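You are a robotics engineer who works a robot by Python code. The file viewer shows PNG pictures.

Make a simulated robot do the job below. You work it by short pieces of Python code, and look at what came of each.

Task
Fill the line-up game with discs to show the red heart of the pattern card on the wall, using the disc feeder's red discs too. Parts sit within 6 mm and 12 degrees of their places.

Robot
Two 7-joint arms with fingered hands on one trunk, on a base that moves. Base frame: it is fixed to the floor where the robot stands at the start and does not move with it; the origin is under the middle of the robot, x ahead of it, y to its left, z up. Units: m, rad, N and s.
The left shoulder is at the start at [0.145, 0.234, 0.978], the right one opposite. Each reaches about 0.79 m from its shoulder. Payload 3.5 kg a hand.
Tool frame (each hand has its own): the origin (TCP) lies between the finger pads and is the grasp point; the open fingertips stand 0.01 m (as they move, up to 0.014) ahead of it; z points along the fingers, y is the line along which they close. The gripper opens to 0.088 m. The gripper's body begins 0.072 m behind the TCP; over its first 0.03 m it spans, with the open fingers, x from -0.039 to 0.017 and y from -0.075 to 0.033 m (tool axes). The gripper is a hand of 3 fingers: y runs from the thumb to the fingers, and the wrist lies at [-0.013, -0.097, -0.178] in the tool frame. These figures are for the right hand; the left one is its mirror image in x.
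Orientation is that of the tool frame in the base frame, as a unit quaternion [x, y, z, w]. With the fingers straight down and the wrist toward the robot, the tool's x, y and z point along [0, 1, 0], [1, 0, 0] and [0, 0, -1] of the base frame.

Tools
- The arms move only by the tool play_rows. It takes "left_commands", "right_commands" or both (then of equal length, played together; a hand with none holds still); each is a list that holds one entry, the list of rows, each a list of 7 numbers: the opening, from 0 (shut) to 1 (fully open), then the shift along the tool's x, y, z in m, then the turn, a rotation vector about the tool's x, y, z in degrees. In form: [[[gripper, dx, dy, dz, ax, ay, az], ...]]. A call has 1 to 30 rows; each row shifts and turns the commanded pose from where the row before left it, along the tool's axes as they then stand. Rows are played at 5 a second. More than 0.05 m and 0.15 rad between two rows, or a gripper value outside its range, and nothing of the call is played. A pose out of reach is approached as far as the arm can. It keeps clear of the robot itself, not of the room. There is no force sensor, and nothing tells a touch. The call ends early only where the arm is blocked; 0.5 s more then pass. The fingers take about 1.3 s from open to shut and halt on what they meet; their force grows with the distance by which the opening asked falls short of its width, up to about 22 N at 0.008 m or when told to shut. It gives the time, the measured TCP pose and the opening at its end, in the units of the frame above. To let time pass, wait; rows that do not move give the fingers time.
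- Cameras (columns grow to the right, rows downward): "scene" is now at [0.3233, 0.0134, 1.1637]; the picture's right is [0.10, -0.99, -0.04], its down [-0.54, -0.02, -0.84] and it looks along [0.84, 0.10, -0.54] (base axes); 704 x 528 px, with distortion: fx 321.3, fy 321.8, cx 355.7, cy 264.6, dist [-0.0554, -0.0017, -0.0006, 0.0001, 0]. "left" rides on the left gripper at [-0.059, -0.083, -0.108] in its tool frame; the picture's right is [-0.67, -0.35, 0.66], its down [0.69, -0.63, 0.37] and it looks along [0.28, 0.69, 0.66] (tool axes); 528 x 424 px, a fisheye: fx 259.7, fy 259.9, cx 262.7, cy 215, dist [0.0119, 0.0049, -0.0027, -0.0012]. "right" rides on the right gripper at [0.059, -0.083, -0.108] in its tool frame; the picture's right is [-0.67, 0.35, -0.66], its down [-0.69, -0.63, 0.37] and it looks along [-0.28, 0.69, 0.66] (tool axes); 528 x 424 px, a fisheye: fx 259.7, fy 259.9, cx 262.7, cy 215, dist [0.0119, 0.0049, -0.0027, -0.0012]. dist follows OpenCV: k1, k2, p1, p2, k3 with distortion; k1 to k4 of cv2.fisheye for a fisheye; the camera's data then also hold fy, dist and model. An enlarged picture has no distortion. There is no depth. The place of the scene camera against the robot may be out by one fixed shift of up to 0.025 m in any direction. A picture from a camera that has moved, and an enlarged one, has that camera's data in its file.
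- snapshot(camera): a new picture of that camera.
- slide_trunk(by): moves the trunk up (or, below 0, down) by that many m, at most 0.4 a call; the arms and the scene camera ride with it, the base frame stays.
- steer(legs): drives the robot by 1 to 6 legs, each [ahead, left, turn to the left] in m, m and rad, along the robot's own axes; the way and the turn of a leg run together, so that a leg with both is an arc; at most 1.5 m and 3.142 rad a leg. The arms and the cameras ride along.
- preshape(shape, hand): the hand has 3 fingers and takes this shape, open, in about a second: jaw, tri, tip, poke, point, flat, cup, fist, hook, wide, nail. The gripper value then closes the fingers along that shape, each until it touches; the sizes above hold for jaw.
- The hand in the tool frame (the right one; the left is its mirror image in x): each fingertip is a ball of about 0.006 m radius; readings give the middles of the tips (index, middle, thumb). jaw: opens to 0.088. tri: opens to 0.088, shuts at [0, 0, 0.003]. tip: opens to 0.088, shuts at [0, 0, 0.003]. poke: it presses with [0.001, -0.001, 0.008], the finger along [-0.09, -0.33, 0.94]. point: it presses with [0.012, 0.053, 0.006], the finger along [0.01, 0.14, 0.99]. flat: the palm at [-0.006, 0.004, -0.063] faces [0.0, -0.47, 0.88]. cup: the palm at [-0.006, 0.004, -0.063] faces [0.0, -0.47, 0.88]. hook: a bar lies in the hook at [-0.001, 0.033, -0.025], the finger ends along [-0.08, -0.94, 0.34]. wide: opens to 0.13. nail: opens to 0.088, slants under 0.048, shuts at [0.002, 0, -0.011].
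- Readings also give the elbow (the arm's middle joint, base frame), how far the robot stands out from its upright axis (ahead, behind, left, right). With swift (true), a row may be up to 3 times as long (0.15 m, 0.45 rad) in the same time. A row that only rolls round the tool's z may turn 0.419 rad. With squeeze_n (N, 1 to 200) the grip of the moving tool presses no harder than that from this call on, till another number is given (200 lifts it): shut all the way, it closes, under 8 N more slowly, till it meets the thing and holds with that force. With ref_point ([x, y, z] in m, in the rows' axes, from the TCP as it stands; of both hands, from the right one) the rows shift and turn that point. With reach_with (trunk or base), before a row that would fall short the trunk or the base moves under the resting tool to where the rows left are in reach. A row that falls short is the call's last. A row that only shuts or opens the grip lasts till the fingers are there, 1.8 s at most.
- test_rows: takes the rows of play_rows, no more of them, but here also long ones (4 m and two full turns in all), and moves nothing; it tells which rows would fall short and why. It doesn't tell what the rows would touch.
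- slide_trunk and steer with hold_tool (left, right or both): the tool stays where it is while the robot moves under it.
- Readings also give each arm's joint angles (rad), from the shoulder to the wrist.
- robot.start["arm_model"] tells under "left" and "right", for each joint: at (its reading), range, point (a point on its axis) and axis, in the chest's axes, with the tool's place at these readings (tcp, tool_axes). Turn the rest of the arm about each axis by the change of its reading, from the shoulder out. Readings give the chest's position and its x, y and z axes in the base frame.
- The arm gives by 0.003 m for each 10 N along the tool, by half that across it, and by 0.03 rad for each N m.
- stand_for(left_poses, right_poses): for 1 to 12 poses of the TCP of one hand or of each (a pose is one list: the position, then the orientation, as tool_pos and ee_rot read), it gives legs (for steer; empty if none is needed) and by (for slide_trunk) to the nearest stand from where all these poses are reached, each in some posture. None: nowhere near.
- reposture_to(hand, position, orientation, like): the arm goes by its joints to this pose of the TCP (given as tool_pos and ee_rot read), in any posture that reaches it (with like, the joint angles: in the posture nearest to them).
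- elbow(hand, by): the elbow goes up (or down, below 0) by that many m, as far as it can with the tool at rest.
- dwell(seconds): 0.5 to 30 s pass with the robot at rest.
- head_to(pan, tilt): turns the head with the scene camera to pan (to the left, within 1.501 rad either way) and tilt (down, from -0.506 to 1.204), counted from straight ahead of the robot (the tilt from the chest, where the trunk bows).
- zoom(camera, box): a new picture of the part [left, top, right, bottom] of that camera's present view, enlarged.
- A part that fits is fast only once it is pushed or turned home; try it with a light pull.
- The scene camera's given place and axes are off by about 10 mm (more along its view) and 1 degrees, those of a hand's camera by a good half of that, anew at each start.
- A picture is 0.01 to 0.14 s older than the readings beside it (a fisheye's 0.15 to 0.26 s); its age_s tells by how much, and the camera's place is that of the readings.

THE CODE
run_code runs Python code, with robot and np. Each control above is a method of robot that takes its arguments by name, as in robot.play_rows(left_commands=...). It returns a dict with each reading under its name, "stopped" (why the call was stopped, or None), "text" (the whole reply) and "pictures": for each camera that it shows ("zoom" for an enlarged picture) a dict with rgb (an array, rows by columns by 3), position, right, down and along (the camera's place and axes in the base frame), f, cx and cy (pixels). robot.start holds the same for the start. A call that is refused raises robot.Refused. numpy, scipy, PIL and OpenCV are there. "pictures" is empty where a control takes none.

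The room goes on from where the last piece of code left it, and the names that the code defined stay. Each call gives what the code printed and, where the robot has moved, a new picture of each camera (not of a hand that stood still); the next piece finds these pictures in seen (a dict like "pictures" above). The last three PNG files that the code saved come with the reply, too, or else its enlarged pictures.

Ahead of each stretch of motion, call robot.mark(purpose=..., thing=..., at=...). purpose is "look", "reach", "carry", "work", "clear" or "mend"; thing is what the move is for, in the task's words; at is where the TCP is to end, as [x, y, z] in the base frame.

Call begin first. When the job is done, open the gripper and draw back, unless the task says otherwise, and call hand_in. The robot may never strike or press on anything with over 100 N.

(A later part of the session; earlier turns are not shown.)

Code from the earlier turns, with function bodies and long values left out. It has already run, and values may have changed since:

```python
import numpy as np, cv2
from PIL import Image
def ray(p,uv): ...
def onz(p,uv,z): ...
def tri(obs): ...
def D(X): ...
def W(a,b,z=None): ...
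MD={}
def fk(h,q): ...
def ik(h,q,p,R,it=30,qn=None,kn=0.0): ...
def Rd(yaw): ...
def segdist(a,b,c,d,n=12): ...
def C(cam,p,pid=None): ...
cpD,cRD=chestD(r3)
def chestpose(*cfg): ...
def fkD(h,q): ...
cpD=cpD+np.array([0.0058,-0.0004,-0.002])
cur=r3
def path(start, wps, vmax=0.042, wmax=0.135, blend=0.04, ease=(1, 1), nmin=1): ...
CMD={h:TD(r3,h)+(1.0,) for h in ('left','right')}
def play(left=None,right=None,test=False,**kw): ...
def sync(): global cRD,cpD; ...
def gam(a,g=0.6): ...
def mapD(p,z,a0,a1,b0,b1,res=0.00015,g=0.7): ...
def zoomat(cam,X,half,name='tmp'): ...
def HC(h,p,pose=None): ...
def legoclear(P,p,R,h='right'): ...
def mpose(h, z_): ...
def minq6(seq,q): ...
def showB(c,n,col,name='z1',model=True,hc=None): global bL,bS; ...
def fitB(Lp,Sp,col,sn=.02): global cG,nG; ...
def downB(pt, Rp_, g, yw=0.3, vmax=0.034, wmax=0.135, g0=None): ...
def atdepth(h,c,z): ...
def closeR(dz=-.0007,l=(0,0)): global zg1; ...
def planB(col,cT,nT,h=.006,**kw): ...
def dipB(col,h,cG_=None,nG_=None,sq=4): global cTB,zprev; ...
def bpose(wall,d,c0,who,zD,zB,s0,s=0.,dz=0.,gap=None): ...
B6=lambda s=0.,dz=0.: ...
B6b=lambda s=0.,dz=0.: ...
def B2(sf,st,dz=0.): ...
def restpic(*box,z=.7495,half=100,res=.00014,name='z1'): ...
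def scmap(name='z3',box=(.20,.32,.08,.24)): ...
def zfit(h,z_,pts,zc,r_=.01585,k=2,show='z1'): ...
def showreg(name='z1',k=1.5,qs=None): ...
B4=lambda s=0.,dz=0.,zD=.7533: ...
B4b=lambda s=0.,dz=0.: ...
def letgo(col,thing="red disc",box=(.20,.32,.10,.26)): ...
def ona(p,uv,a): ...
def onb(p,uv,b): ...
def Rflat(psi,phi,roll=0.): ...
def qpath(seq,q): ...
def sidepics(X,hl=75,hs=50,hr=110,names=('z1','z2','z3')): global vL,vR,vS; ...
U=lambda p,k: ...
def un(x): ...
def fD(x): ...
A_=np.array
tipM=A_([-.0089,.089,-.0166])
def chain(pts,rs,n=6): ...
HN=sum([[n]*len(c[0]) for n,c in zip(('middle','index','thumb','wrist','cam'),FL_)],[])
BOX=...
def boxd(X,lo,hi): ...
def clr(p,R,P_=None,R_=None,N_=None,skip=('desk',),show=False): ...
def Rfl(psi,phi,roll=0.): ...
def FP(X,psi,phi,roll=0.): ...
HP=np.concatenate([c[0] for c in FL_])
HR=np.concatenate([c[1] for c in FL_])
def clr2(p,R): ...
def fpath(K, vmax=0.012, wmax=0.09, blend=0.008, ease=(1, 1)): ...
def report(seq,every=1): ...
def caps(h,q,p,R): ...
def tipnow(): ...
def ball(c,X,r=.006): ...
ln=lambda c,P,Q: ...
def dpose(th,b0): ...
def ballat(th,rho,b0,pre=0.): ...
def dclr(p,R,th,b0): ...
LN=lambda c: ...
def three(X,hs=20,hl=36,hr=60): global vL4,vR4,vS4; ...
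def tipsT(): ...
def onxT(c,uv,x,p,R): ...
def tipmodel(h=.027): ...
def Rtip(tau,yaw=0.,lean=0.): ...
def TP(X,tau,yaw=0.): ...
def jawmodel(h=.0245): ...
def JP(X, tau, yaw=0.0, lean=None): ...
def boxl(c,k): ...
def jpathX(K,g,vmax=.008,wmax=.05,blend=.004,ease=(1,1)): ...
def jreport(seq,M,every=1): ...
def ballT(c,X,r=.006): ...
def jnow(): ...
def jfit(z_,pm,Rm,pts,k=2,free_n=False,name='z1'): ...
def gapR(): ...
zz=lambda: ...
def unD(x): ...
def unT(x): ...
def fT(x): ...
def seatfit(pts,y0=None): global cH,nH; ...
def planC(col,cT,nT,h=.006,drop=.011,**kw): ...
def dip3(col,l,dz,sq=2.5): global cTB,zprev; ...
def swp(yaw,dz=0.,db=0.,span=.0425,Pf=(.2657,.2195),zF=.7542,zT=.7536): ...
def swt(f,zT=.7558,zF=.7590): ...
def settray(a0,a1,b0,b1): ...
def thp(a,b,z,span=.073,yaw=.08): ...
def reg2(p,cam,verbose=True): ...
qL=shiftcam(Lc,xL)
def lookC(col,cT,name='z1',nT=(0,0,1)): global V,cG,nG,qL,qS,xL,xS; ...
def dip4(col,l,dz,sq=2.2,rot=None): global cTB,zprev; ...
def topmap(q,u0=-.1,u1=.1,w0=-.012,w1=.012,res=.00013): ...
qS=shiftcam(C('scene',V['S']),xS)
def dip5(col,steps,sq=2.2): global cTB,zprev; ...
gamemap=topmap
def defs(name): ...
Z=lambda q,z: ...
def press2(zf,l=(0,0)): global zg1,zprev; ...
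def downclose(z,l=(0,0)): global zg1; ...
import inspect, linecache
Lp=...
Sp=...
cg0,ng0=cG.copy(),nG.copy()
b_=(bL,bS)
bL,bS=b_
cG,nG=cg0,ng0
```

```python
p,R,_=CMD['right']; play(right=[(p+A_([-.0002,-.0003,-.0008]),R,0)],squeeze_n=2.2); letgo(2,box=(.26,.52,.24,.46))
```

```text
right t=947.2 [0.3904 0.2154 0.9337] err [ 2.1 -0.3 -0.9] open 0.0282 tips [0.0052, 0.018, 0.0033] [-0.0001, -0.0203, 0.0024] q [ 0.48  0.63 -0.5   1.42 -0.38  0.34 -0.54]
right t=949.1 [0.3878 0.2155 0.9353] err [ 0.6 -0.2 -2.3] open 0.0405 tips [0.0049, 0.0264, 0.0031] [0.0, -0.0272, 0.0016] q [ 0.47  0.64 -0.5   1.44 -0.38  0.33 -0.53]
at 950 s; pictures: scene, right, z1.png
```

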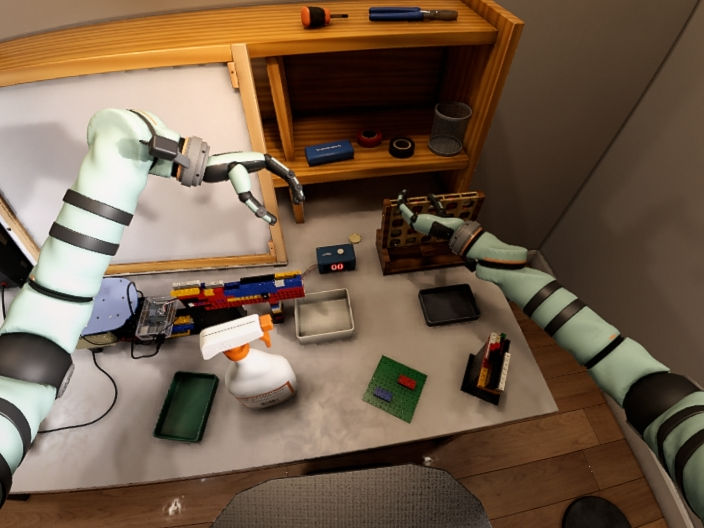

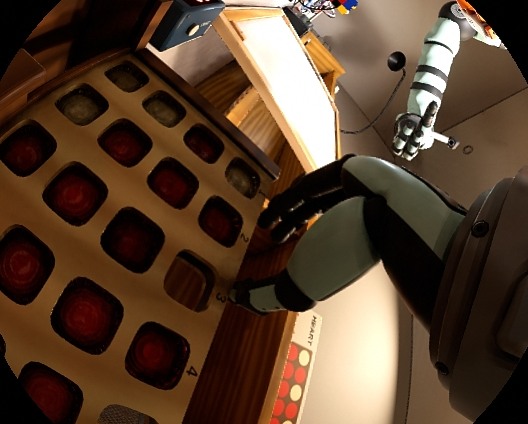

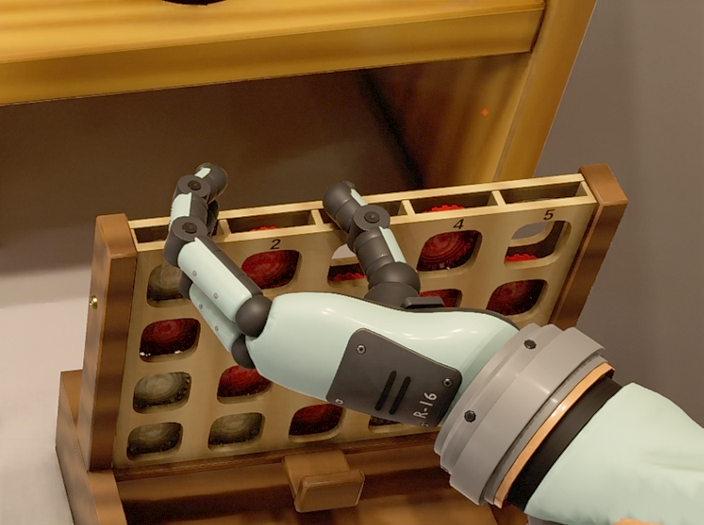

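```python
print(BOX)
z_=zoomat('scene',W(.44,.34,.76),70); Image.fromarray(gam(z_['rgb'],.7)).save('z1.png')
z_=zoomat('left',W(.44,.34,.76),90); Image.fromarray(gam(z_['rgb'],.7)).save('z2.png')
```

```text
{'desk': ((-0.1, 0, 0.7), (0.7, 1.4, 0.7395)), 'lip': ((0.345, 0.0815, 0.74), (0.349, 0.268, 0.754)), 'rlip': ((0.4405, 0.0815, 0.74), (0.4445, 0.268, 0.754)), 'cheekR': ((0.345, 0.0705, 0.74), (0.4445, 0.0815, 0.7925)), 'cheekL': ((0.345, 0.268, 0.74), (0.4445, 0.279, 0.7925)), 'slider': ((0.381, 0.07, 0.785), (0.41, 0.28, 0.791)), 'frame': ((0.387, 0.07, 0.791), (0.404, 0.28, 0.922)), 'postR': ((0.382, 0.0705, 0.79), (0.408, 0.082, 0.927)), 'postL': ((0.382, 0.267, 0.79), (0.408, 0.279, 0.927)), 'stem': ((0.354, 0.161, 0.785), (0.381, 0.189, 0.791)), 'tab': ((0.353, 0.161, 0.785), (0.358, 0.189, 0.803)), 'counter': ((0.377, 0.35, 0.74), (0.42, 0.427, 0.78)), 'tfar': ((0.2765, 0.1043, 0.74), (0.28, 0.223, 0.7595)), 'tnear': ((0.1968, 0.1043, 0.74), (0.2003, 0.223, 0.7595)), 'tleft': ((0.1968, 0.2195, 0.74), (0.28, 0.223, 0.7595)), 'tright': ((0.1968, 0.1043, 0.74), (0.28, 0.1078, 0.7595))}
at 950 s; pictures: z1.png, z2.png
```

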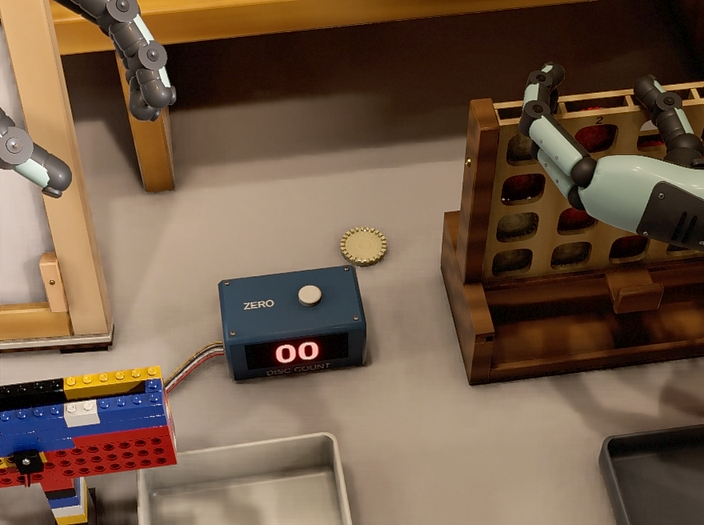

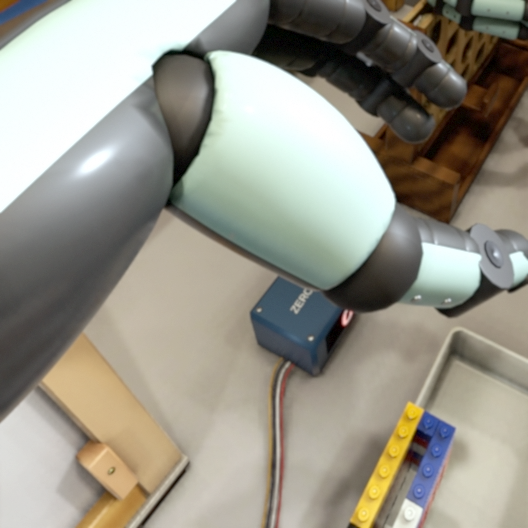

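```python
ks=sorted([k for k in linecache.cache if k.startswith('code') and k[4:].isdigit()],key=lambda k:int(k[4:]))
sz=Z0=None
pS=robot.zoom(camera='scene',box=[240,90,480,270])['pictures']['zoom']; pSc=C('scene',pS)
pR=robot.zoom(camera='right',box=[130,0,370,193])['pictures']['zoom']; pRc=HC('right',pR,mpose('right',pR))
pL=robot.snapshot(camera='left')['pictures']['left']; pLc=C('left',pL)
Image.fromarray(cv2.resize(gam(pS['rgb'],.7),None,fx=2,fy=2,interpolation=cv2.INTER_CUBIC)).save('z1.png')
Image.fromarray(cv2.resize(gam(pR['rgb'],.6),None,fx=2,fy=2,interpolation=cv2.INTER_CUBIC)).save('z2.png')
Image.fromarray(cv2.resize(gam(pL['rgb'],.6),None,fx=2,fy=2,interpolation=cv2.INTER_CUBIC)).save('z3.png')
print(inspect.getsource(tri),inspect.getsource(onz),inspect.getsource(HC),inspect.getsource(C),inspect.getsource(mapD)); print(CMD['left'][0],CMD['left'][1].round(2),cur['left_joint angles'],cur['right_joint angles'])
```

```text
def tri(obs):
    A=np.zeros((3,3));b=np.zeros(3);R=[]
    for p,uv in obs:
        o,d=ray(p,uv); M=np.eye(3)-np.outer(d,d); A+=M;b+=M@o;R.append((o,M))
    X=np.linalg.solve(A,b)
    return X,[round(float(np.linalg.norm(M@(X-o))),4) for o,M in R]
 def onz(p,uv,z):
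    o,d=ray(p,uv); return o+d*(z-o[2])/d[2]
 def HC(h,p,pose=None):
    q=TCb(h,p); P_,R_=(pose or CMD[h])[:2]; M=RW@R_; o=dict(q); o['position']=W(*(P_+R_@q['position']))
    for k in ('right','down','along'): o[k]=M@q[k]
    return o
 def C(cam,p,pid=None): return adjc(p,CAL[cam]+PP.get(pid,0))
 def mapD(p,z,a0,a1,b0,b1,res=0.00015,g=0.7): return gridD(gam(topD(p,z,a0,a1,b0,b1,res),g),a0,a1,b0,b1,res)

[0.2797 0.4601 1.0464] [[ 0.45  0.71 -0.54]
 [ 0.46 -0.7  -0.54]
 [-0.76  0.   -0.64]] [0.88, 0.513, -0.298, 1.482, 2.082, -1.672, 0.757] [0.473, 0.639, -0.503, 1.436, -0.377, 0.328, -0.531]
at 950 s; pictures: z1.png, z2.png, z3.png
```

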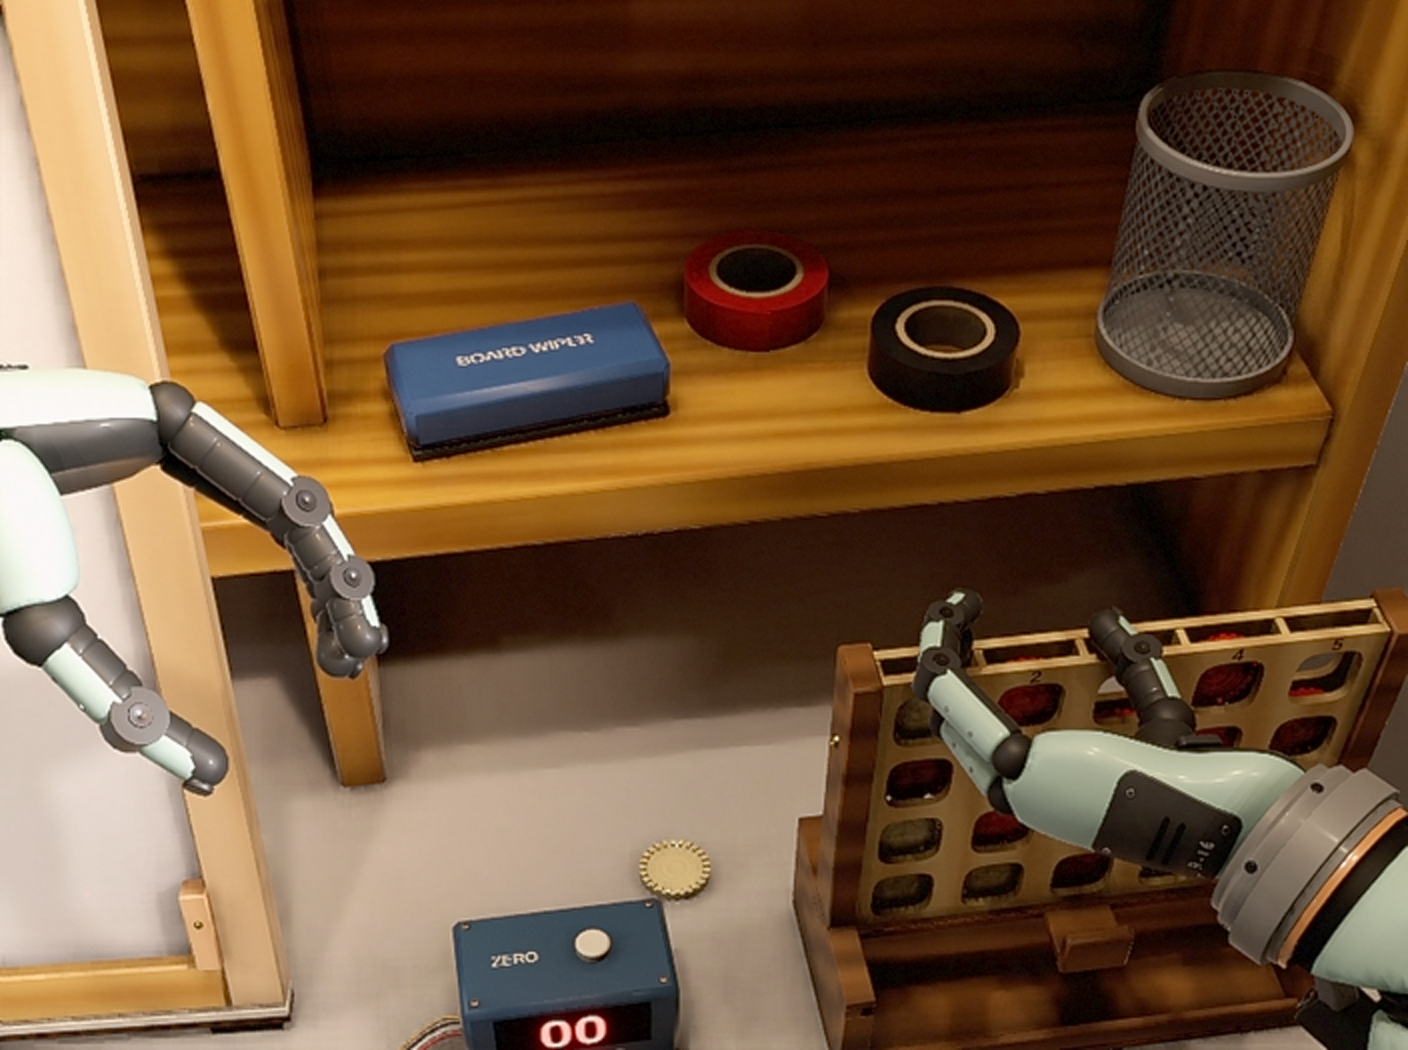

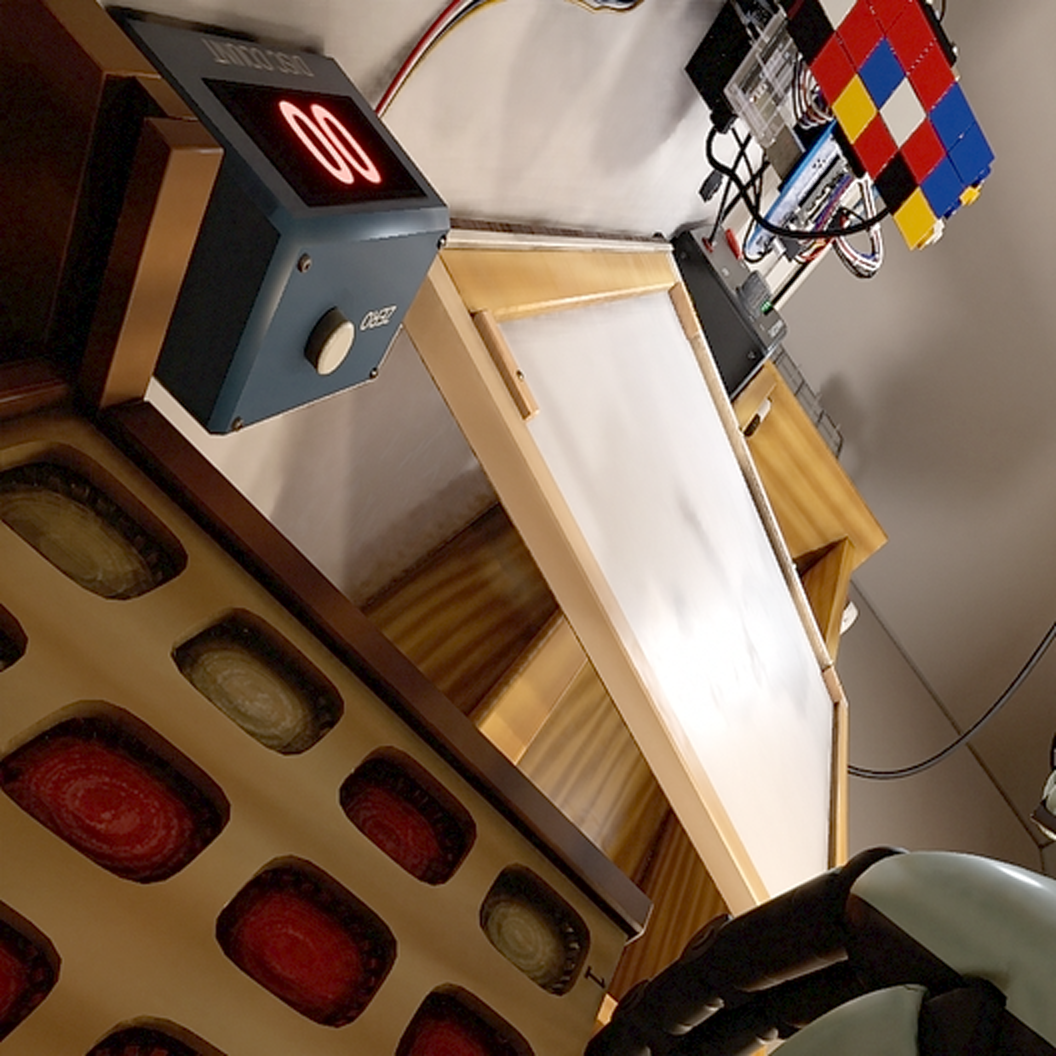

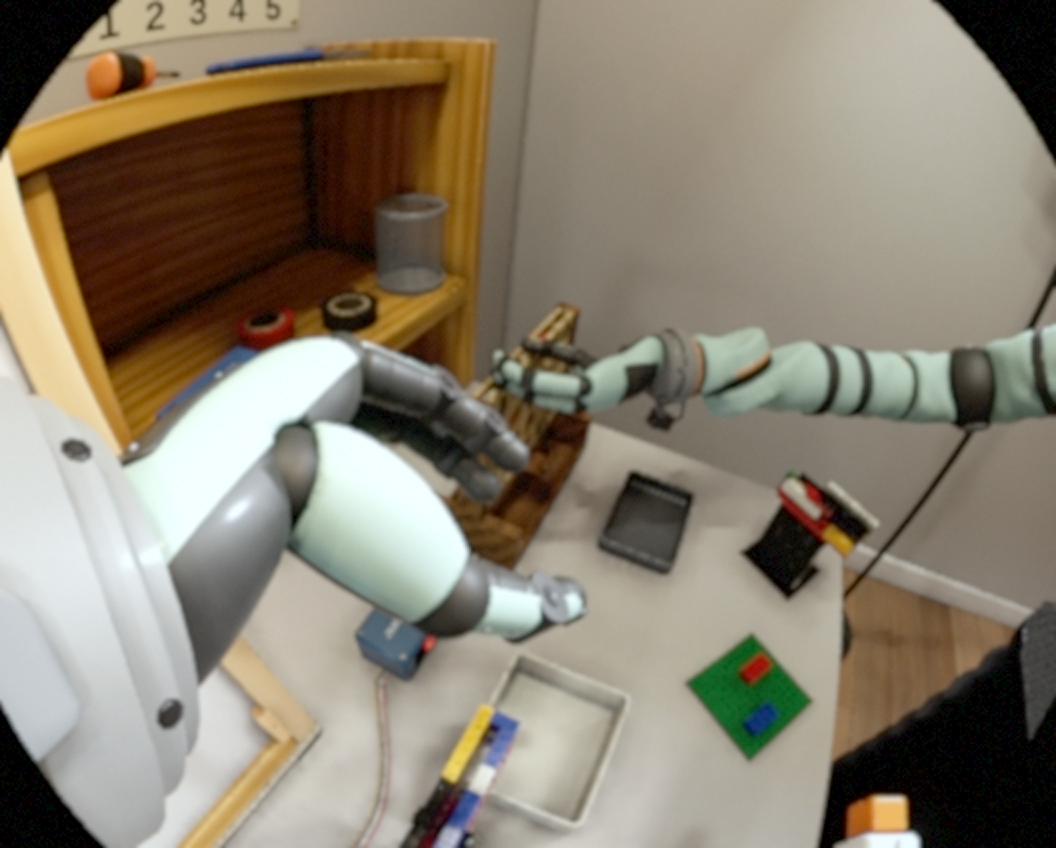

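```python
h2=lambda uv:(A_(uv,dtype=float)-.5)/2
print('shelf right end top',[np.round(x,4) for x in (lambda t:(D(t[0]),t[1]))(tri([(pSc,h2((1333,412))),(pLc,h2((464,281)))]))])
print('divider foot',np.round(D(onz(pSc,h2((385,781)),.74)),3),np.round(D(onz(pSc,h2((343,786)),.74)),3))
print('wb corner',np.round(D(onz(pSc,h2((292,1025)),.74)),3),np.round(D(onz(pLc,h2((322,735)),.74)),3))
print('disc',np.round(D(onz(pSc,h2((675,868)),.7457)),4))
def ona(p,uv,a):
    o,d=ray(p,uv); o_=D(o); d_=D(o+d)-o_; return o_+d_*(a-o_[0])/d_[0]
def onb(p,uv,b):
    o,d=ray(p,uv); o_=D(o); d_=D(o+d)-o_; return o_+d_*(b-o_[1])/d_[1]
for a in (.52,.53,.54,.55): print(a,[np.round(ona(pSc,h2(uv),a),3) for uv in [(1333,412),(700,480),(700,522),(380,560)]])
for uv in [(455,920),(662,898),(675,985),(467,1012),(592,943)]: print(np.round(D(onz(pSc,h2(uv),.776)),4))
for uv in [(292,990),(215,560),(90,0)]: print('wb edge',np.round(onb(pSc,h2(uv),.513),3))
print(cpD,cRD, fkD('right',cur['right_joint angles'])[2].round(3), fkD('left',cur['left_joint angles'])[2].round(3))
```

```text
shelf right end top [array([0.5449, 0.0347, 0.8965]), array([0.0004, 0.0004])]
divider foot [0.545 0.455 0.74 ] [0.545 0.474 0.74 ]
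wb corner [0.409 0.502 0.74 ] [0.41  0.507 0.74 ]
disc [0.4658 0.3287 0.7457]
0.52 [array([0.52 , 0.05 , 0.915]), array([0.52 , 0.31 , 0.913]), array([0.52 , 0.31 , 0.893]), array([0.52 , 0.439, 0.89 ])]
0.53 [array([0.53 , 0.044, 0.908]), array([0.53 , 0.308, 0.905]), array([0.53 , 0.308, 0.884]), array([0.53 , 0.439, 0.882])]
0.54 [array([0.54 , 0.038, 0.9  ]), array([0.54 , 0.306, 0.897]), array([0.54 , 0.306, 0.876]), array([0.54 , 0.44 , 0.874])]
0.55 [array([0.55 , 0.031, 0.892]), array([0.55 , 0.305, 0.89 ]), array([0.55 , 0.305, 0.868]), array([0.55 , 0.44 , 0.866])]
[0.4259 0.428  0.776 ]
[0.4242 0.3407 0.776 ]
[0.3778 0.3423 0.776 ]
[0.3773 0.4272 0.776 ]
[0.4047 0.3729 0.776 ]
wb edge [0.489 0.513 0.663]
wb edge [0.592 0.513 0.841]
wb edge [0.637 0.513 1.056]
[-0.2147  0.4329  1.1981] [[ 0.9945  0.0529  0.0899]
 [-0.0526  0.9986 -0.0048]
 [-0.0901  0.0001  0.9959]] [[-0.189  0.259  1.195]
 [-0.183  0.191  1.196]
 [-0.153  0.139  1.13 ]
 [-0.056  0.029  0.975]
 [ 0.035  0.045  0.948]
 [ 0.214  0.119  0.936]
 [ 0.258  0.152  0.941]] [[-0.17   0.604  1.195]
 [-0.151  0.668  1.2  ]
 [-0.086  0.7    1.147]
 [ 0.087  0.758  1.036]
 [ 0.173  0.725  1.061]
 [ 0.317  0.631  1.152]
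 [ 0.317  0.584  1.123]]
at 950 s; pictures: none, as the robot has not moved
```

```python
BOX['counter']=((.377,.342,.74),(.426,.428,.777)); BOX['zero']=((.398,.366,.77),(.412,.380,.784))
BOX['shelf']=((.545,.03,.870),(.75,1.2,.897)); BOX['divider']=((.545,.455,.74),(.75,.475,1.15)); BOX['grey']=((.198,.3705,.74),(.298,.482,.781)); BOX['chute']=((.262,.459,.827),(.30,.69,.89))
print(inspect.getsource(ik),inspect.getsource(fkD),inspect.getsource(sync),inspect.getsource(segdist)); print(MD['right']['rng'].T)
sync(); print(cpD,chestpose(-.218,.436,-.053,.2))
def armbox(P,skip=()):
    X=np.concatenate([np.linspace(P[1],P[3],12),np.linspace(P[3],P[5],14),np.linspace(P[5],P[6],4)]); r_=np.r_[[.06]*12,[.05]*14,[.045]*4]
    return min(((boxd(X,lo,hi)-r_).min(),k) for k,(lo,hi) in BOX.items() if k not in skip)
cp0,cR0=chestpose(-.218,.436,-.053,.2)
for dz in (.2,.17,.14,.11,.08):
    cp_,cR_=chestpose(-.218,.436,-.053,dz); cp_=cp_-cp0+cpD; cR_=cR_@cR0.T@cRD
    for psi in (-.4,-.2,0,.2):
        R=Rd(psi); p=A_([.467,.329,.7495])-R@A_([-.0018,0,0]); q=A_([1.2,.5,-1.2,.8,0,.3,0])
        for _ in range(3): q,e=ik('right',q,cR_.T@(p-cp_),cR_.T@R)
        P=fk('right',q)[2]@cR_.T+cp_
        print(dz,psi,'err %.4f'%e,np.round(q,2),'elb',np.round(P[3],2),'arm %.3f %s'%armbox(P),end=' '); clr(p,R,*jawmodel(.0243),show=True)
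```

```text
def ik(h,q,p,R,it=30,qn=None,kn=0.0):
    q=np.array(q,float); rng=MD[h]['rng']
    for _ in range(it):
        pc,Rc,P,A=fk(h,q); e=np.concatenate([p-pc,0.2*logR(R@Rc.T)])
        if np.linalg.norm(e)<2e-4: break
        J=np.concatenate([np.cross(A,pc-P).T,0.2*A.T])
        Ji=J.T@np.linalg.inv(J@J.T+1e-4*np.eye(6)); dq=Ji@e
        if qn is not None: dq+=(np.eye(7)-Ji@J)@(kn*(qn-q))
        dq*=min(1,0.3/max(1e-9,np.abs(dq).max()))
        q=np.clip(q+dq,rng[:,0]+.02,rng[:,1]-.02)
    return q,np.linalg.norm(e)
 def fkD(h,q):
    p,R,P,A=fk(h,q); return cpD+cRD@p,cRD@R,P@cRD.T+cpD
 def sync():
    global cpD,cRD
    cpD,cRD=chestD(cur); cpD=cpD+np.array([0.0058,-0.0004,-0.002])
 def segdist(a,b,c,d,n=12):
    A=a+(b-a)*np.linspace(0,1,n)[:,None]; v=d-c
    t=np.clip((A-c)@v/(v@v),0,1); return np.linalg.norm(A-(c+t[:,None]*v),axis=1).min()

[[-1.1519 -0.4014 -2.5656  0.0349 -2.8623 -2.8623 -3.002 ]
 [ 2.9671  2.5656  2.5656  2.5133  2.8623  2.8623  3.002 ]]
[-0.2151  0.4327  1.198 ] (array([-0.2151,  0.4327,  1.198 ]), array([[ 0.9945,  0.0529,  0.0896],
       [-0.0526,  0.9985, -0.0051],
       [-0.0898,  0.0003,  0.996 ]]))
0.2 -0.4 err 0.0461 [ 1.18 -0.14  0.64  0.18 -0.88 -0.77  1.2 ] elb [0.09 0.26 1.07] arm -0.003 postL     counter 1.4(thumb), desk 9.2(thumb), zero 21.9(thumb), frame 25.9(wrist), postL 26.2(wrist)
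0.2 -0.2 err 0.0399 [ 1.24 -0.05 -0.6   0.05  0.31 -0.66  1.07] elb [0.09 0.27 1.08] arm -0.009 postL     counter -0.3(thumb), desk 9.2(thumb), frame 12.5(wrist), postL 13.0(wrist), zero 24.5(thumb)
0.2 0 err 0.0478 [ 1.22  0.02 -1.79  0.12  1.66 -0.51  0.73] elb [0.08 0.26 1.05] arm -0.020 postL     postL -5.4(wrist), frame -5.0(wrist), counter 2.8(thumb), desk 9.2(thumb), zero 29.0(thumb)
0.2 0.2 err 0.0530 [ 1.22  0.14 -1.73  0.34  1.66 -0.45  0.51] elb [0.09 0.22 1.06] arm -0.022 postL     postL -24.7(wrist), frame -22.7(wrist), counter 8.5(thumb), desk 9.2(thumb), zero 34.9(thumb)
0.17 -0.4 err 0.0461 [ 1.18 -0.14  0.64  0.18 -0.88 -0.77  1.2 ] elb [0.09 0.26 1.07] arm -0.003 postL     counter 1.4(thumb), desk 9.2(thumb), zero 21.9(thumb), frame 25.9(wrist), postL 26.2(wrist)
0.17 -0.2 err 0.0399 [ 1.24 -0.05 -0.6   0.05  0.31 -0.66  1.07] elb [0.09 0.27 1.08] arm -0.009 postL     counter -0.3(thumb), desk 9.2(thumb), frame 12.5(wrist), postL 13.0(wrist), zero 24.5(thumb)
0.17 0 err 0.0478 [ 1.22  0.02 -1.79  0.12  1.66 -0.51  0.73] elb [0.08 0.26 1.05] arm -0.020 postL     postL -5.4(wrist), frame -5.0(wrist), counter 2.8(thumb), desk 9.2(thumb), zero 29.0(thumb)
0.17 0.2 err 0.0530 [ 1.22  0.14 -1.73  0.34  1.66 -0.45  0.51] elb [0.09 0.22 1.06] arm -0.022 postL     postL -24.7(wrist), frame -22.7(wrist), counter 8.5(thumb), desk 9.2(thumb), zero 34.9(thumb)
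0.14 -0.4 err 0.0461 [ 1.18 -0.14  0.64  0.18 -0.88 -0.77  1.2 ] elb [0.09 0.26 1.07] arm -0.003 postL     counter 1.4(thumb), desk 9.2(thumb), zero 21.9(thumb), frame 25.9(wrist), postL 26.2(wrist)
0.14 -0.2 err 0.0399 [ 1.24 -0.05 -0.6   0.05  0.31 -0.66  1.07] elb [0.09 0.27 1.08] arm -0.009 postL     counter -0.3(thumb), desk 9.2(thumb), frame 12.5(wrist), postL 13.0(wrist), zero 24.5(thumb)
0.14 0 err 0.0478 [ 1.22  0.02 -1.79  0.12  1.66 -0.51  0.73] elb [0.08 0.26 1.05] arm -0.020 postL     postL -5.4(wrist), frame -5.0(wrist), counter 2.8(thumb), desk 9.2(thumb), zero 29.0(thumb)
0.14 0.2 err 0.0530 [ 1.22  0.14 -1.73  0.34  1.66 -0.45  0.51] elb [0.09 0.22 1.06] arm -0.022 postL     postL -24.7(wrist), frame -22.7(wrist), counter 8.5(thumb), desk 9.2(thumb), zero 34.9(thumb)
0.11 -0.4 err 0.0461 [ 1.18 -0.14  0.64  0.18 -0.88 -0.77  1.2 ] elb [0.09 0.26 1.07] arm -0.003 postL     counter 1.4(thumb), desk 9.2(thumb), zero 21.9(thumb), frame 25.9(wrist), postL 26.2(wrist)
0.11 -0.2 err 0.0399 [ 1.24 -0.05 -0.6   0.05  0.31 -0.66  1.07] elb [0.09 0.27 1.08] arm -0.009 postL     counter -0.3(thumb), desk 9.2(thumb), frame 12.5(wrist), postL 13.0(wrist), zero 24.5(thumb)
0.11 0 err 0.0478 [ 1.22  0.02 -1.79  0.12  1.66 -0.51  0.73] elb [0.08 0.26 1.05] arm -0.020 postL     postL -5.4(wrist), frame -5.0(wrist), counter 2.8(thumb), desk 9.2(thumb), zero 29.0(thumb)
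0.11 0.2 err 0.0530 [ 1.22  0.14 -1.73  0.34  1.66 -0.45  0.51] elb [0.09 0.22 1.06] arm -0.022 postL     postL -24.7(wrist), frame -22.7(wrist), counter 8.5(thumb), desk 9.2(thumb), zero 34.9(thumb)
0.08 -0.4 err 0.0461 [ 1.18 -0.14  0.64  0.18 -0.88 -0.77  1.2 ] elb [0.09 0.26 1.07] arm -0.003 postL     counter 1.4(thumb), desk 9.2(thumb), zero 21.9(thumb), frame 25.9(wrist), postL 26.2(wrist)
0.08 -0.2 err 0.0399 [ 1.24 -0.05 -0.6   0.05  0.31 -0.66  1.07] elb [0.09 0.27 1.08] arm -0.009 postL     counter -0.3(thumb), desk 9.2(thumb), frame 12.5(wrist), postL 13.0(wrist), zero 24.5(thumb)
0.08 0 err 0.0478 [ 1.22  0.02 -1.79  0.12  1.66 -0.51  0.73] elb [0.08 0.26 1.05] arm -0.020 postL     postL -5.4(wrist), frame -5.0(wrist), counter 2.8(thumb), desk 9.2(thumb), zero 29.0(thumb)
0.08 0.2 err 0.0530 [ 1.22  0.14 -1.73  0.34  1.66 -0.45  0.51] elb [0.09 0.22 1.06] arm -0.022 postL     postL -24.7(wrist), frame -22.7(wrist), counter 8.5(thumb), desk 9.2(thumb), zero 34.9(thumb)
at 950 s; pictures: none, as the robot has not moved
```

```python
print(FP((0,0,0),0,.6,0)[1].round(2))
def evalF(X,ps,ph,ro,q0=None):
    p,R,_=FP(X,ps,ph,ro); q=A_([1.0,.3,-.8,.7,0,.3,0]) if q0 is None else q0
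    for _ in range(2): q,e=ik('right',q,cRD.T@(p-cpD),cRD.T@R)
    P=fkD('right',q)[2]; return p,R,q,e,P
for X in ((.465,.327,.752),(.44,.311,.752),(.41,.310,.752),(.38,.310,.752),(.34,.308,.752),(.29,.30,.752)):
    res=[]
    for ps in (-.3,-.15,0,.15,.3):
        for ph in np.arange(.3,1.15,.1):
            for ro in (-.4,-.2,0,.2,.4):
                p,R,_=FP(X,ps,ph,ro); c_=clr(p,R)
                if c_>.002: res.append((c_,ps,ph,ro))
    res.sort(reverse=True); n=0
    for c_,ps,ph,ro in res:
        p,R,q,e,P=evalF(X,ps,ph,ro)
        if e<.001 and q[3]>.3:
            print(X,np.round([c_*1e3,ps,ph,ro],2),np.round(q,2),'arm %.3f %s'%armbox(P),end=''); clr(p,R,show=True); n+=1
            if n>=3: break
```

```text
[[-0.    0.99  0.11]
 [ 1.    0.    0.  ]
 [ 0.    0.11 -0.99]]
(0.465, 0.327, 0.752) [16.68  0.    1.    0.4 ] [ 0.98 -0.09 -0.01  0.61  0.38 -1.26  1.  ] arm 0.013 postL    desk 16.7(middle), counter 17.9(index), postL 18.6(wrist), frame 20.5(wrist), zero 22.4(thumb)
(0.465, 0.327, 0.752) [16.51 -0.15  1.    0.4 ] [ 1.04 -0.18  0.25  0.52  0.07 -1.2   1.11] arm 0.027 postL    counter 16.5(middle), desk 16.7(middle), zero 26.3(thumb), postL 32.9(wrist), frame 34.1(wrist)
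(0.465, 0.327, 0.752) [15.64 -0.15  1.    0.2 ] [ 1.04 -0.13  0.07  0.51  0.2  -1.24  1.01] arm 0.025 postL    counter 15.6(thumb), desk 16.8(middle), zero 18.9(thumb), postL 31.3(wrist), frame 32.3(wrist)
(0.44, 0.311, 0.752) [ 9.24 -0.3   1.1   0.4 ] [ 1.02 -0.24  0.42  0.63 -0.01 -1.39  1.25] arm 0.026 postL    counter 9.2(index), desk 17.1(middle), zero 21.8(thumb), cheekL 24.0(middle), slider 28.2(middle)
(0.44, 0.311, 0.752) [ 8.04 -0.15  1.1   0.4 ] [ 0.95 -0.16  0.19  0.72  0.25 -1.46  1.15] arm 0.016 postL    counter 8.0(index), desk 17.1(middle), zero 18.2(thumb), postL 21.3(wrist), frame 23.4(wrist)
(0.44, 0.311, 0.752) [7.15 0.   1.1  0.4 ] [ 0.91 -0.05 -0.05  0.77  0.54 -1.5   1.08] arm 0.006 postL    counter 7.1(index), postL 11.5(wrist), frame 14.4(wrist), zero 14.9(thumb), desk 17.1(middle)
(0.41, 0.31, 0.752) [11.83  0.3   0.9  -0.4 ] [ 0.92  0.52 -1.08  1.21  0.98 -1.13  0.54] arm 0.045 postL    postL 11.8(middle), cheekL 12.1(middle), slider 12.3(middle), counter 12.9(index), frame 13.1(middle)
(0.41, 0.31, 0.752) [11.09  0.3   1.   -0.4 ] [ 1.03  0.51 -1.19  1.14  1.17 -1.17  0.53] arm 0.031 postL    postL 11.1(middle), frame 12.3(middle), counter 12.6(index), slider 14.2(middle), cheekL 14.8(middle)
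(0.41, 0.31, 0.752) [10.87  0.3   0.9  -0.2 ] [ 0.84  0.47 -0.93  1.21  0.96 -1.18  0.64] arm 0.047 postL    counter 10.9(index), postL 11.5(middle), cheekL 11.9(middle), slider 11.9(middle), frame 12.6(middle)
(0.38, 0.31, 0.752) [16.73  0.3   1.1  -0.4 ] [ 1.04  0.55 -1.21  1.23  1.28 -1.32  0.6 ] arm 0.045 postL    cheekL 16.7(middle), desk 17.1(middle), counter 17.5(index), slider 22.1(middle), postL 23.7(middle)
(0.38, 0.31, 0.752) [14.82  0.15  0.9  -0.4 ] [ 0.68  0.39 -0.75  1.37  0.75 -1.44  0.67] arm 0.081 postL    counter 14.8(index), desk 15.1(index), cheekL 17.2(middle), slider 26.0(middle), postL 28.5(middle)
(0.38, 0.31, 0.752) [14.77  0.3   1.   -0.4 ] [ 0.93  0.56 -1.1   1.31  1.09 -1.28  0.61] arm 0.061 postL    cheekL 14.8(middle), desk 16.7(middle), counter 17.8(index), slider 22.8(middle), postL 24.7(middle)
(0.34, 0.308, 0.752) [17.17  0.3   1.1   0.  ] [ 0.72  0.47 -0.78  1.44  1.14 -1.62  0.95] arm 0.089 postL    desk 17.2(middle), cheekL 21.2(middle), grey 23.6(thumb), lip 33.2(middle), counter 43.9(middle)
(0.34, 0.308, 0.752) [17.17  0.15  1.1   0.  ] [ 0.61  0.27 -0.54  1.44  0.96 -1.8   1.02] arm 0.093 postL    desk 17.2(middle), grey 18.9(thumb), cheekL 21.8(middle), lip 33.5(middle), counter 41.9(index)
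(0.34, 0.308, 0.752) [17.17 -0.15  1.1   0.  ] [ 0.51 -0.14 -0.14  1.39  0.46 -1.91  1.02] arm 0.099 postL    desk 17.2(middle), grey 18.2(thumb), cheekL 22.7(middle), lip 33.9(middle), counter 36.0(index)
(0.29, 0.3, 0.752) [17.17  0.3   1.1   0.  ] [ 0.56  0.5  -0.72  1.67  1.1  -1.75  1.03] arm 0.120 tleft    desk 17.2(middle), grey 31.4(thumb), cheekL 52.6(middle), lip 57.3(middle), tfar 68.0(middle)
(0.29, 0.3, 0.752) [17.17  0.15  1.1   0.  ] [ 0.44  0.28 -0.5   1.67  0.93 -1.93  1.07] arm 0.119 grey    desk 17.2(middle), grey 25.8(thumb), cheekL 52.6(middle), lip 57.3(middle), tfar 69.0(middle)
(0.29, 0.3, 0.752) [17.17  0.    1.1   0.  ] [ 0.36  0.03 -0.32  1.65  0.7  -2.02  1.04] arm 0.111 grey    desk 17.2(middle), grey 21.1(thumb), cheekL 52.6(middle), lip 57.3(middle), tfar 69.7(middle)
at 950 s; pictures: none, as the robot has not moved
```

```python
print(fk('right',A_(cur['right_joint angles']))[3].round(2))
def simF(seq,q,model=None,every=1,h='right'):
    q=A_(q,dtype=float); worst=9
    for i,(p,R,g) in enumerate(seq):
        q0=q; q,e=ik(h,q,cRD.T@(p-cpD),cRD.T@R); P=fkD(h,q)[2]; ab=armbox(P); c_=clr(p,R,*(model or (HP,HR,HN))); worst=min(worst,c_)
        if every and (i%every==0 or i==len(seq)-1): print(i,'tip',np.round(p+R@tipM,3),np.round(q,2),'dq %.2f e %.4f'%(np.abs(q-q0).max(),e),'elb',np.round(P[3],2),'arm %.3f %s'%ab,'lego %.3f hand %.1f'%(legoclear(P,p,R),c_*1e3))
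    return q
p,R,g=CMD['right']
K=[(p+A_([-.035,0,.004]),R,g),FP((.33,.31,.86),0,.6,.5),FP((.40,.325,.82),-.1,.8,.3),FP((.464,.327,.77),-.15,.95,.2)]
seq=path(CMD['right'],K,vmax=.035,wmax=.13,blend=.025); q=simF(seq,cur['right_joint angles'])
```

```text
[[-0.   -0.96  0.3 ]
 [-0.89 -0.13 -0.44]
 [ 0.43 -0.57 -0.7 ]
 [ 0.29 -0.65  0.7 ]
 [ 0.9   0.43  0.02]
 [ 0.59 -0.11  0.8 ]
 [ 0.76  0.63  0.15]]
0 tip [0.36  0.303 0.958] [ 0.42  0.66 -0.49  1.52 -0.37  0.28 -0.52] dq 0.08 e 0.0000 elb [-0.07  0.02  0.97] arm 0.102 frame lego 0.037 hand 28.1
1 tip [0.34  0.305 0.962] [ 0.35  0.67 -0.48  1.63 -0.34  0.21 -0.49] dq 0.11 e 0.0000 elb [-0.09  0.02  0.97] arm 0.125 frame lego 0.032 hand 45.1
2 tip [0.338 0.31  0.965] [ 0.31  0.63 -0.46  1.69 -0.29  0.1  -0.43] dq 0.11 e 0.0000 elb [-0.1   0.03  0.96] arm 0.134 tnear lego 0.027 hand 40.2
3 tip [0.339 0.315 0.968] [ 0.28  0.58 -0.45  1.73 -0.24 -0.01 -0.38] dq 0.11 e 0.0000 elb [-0.11  0.04  0.95] arm 0.136 tnear lego 0.025 hand 41.2
4 tip [0.341 0.318 0.97 ] [ 0.25  0.52 -0.43  1.77 -0.19 -0.11 -0.33] dq 0.11 e 0.0000 elb [-0.12  0.05  0.94] arm 0.136 desk lego 0.021 hand 46.5
5 tip [0.343 0.32  0.971] [ 0.23  0.45 -0.41  1.81 -0.14 -0.22 -0.28] dq 0.10 e 0.0000 elb [-0.12  0.07  0.92] arm 0.127 desk lego 0.017 hand 53.9
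6 tip [0.346 0.322 0.971] [ 0.2   0.38 -0.38  1.84 -0.1  -0.32 -0.23] dq 0.10 e 0.0000 elb [-0.13  0.09  0.92] arm 0.119 desk lego 0.014 hand 62.5
7 tip [0.348 0.322 0.97 ] [ 0.18  0.3  -0.36  1.86 -0.07 -0.42 -0.19] dq 0.10 e 0.0000 elb [-0.14  0.11  0.91] arm 0.112 desk lego 0.016 hand 63.4
8 tip [0.35  0.322 0.967] [ 0.16  0.21 -0.33  1.88 -0.04 -0.51 -0.14] dq 0.09 e 0.0000 elb [-0.14  0.14  0.9 ] arm 0.107 desk lego 0.021 hand 60.7
9 tip [0.351 0.321 0.964] [ 0.14  0.13 -0.3   1.9  -0.02 -0.6  -0.09] dq 0.09 e 0.0000 elb [-0.15  0.16  0.9 ] arm 0.105 desk lego 0.030 hand 57.0
10 tip [0.353 0.319 0.958] [ 0.12  0.04 -0.28  1.91 -0.01 -0.69 -0.04] dq 0.09 e 0.0000 elb [-0.15  0.19  0.89] arm 0.104 desk lego 0.041 hand 52.6
11 tip [0.353 0.318 0.952] [ 0.11 -0.05 -0.25  1.92 -0.   -0.77  0.01] dq 0.09 e 0.0000 elb [-0.16  0.21  0.89] arm 0.105 desk lego 0.054 hand 47.8
12 tip [0.354 0.316 0.944] [ 0.1  -0.13 -0.22  1.93  0.   -0.85  0.06] dq 0.09 e 0.0000 elb [-0.16  0.24  0.9 ] arm 0.109 desk lego 0.068 hand 43.2
13 tip [0.353 0.314 0.936] [ 0.09 -0.22 -0.18  1.93  0.01 -0.92  0.11] dq 0.08 e 0.0000 elb [-0.16  0.26  0.9 ] arm 0.113 desk lego 0.082 hand 39.7
14 tip [0.352 0.312 0.925] [ 0.08 -0.3  -0.15  1.93  0.01 -0.99  0.17] dq 0.08 e 0.0000 elb [-0.16  0.28  0.91] arm 0.119 desk lego 0.095 hand 38.5
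15 tip [0.349 0.31  0.914] [ 0.08 -0.38 -0.11  1.92  0.01 -1.05  0.23] dq 0.08 e 0.0000 elb [-0.16  0.3   0.92] arm 0.127 desk lego 0.107 hand 39.0
16 tip [0.346 0.309 0.902] [ 0.09 -0.38 -0.11  1.92  0.02 -1.14  0.38] dq 0.15 e 0.0002 elb [-0.16  0.31  0.92] arm 0.126 desk lego 0.110 hand 40.7
17 tip [0.342 0.309 0.889] [ 0.11 -0.38 -0.12  1.91  0.04 -1.23  0.53] dq 0.15 e 0.0001 elb [-0.16  0.31  0.92] arm 0.126 desk lego 0.112 hand 43.8
18 tip [0.336 0.309 0.875] [ 0.12 -0.38 -0.12  1.9   0.08 -1.31  0.67] dq 0.14 e 0.0002 elb [-0.15  0.31  0.92] arm 0.125 desk lego 0.112 hand 48.2
19 tip [0.338 0.311 0.86 ] [ 0.16 -0.38 -0.1   1.86  0.11 -1.39  0.78] dq 0.12 e 0.0002 elb [-0.14  0.31  0.92] arm 0.124 desk lego 0.112 hand 48.3
20 tip [0.363 0.317 0.842] [ 0.31 -0.38 -0.03  1.7   0.09 -1.46  0.85] dq 0.16 e 0.0002 elb [-0.1   0.31  0.93] arm 0.115 chute lego 0.112 hand 36.4
21 tip [0.396 0.323 0.822] [ 0.5  -0.36  0.06  1.47  0.06 -1.5   0.9 ] dq 0.23 e 0.0001 elb [-0.06  0.3   0.94] arm 0.093 chute lego 0.110 hand 35.2
22 tip [0.427 0.326 0.799] [ 0.67 -0.31  0.13  1.21  0.07 -1.47  0.93] dq 0.27 e 0.0002 elb [-0.02  0.29  0.96] arm 0.063 postL lego 0.097 hand 21.4
23 tip [0.454 0.327 0.778] [ 0.86 -0.23  0.17  0.88  0.08 -1.39  0.96] dq 0.32 e 0.0000 elb [0.03 0.28 1.  ] arm 0.037 postL lego 0.104 hand 20.9
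24 tip [0.464 0.327 0.77 ] [ 0.94 -0.2   0.17  0.72  0.08 -1.32  0.97] dq 0.16 e 0.0001 elb [0.05 0.27 1.01] arm 0.030 postL lego 0.116 hand 24.5
at 950 s; pictures: none, as the robot has not moved
```

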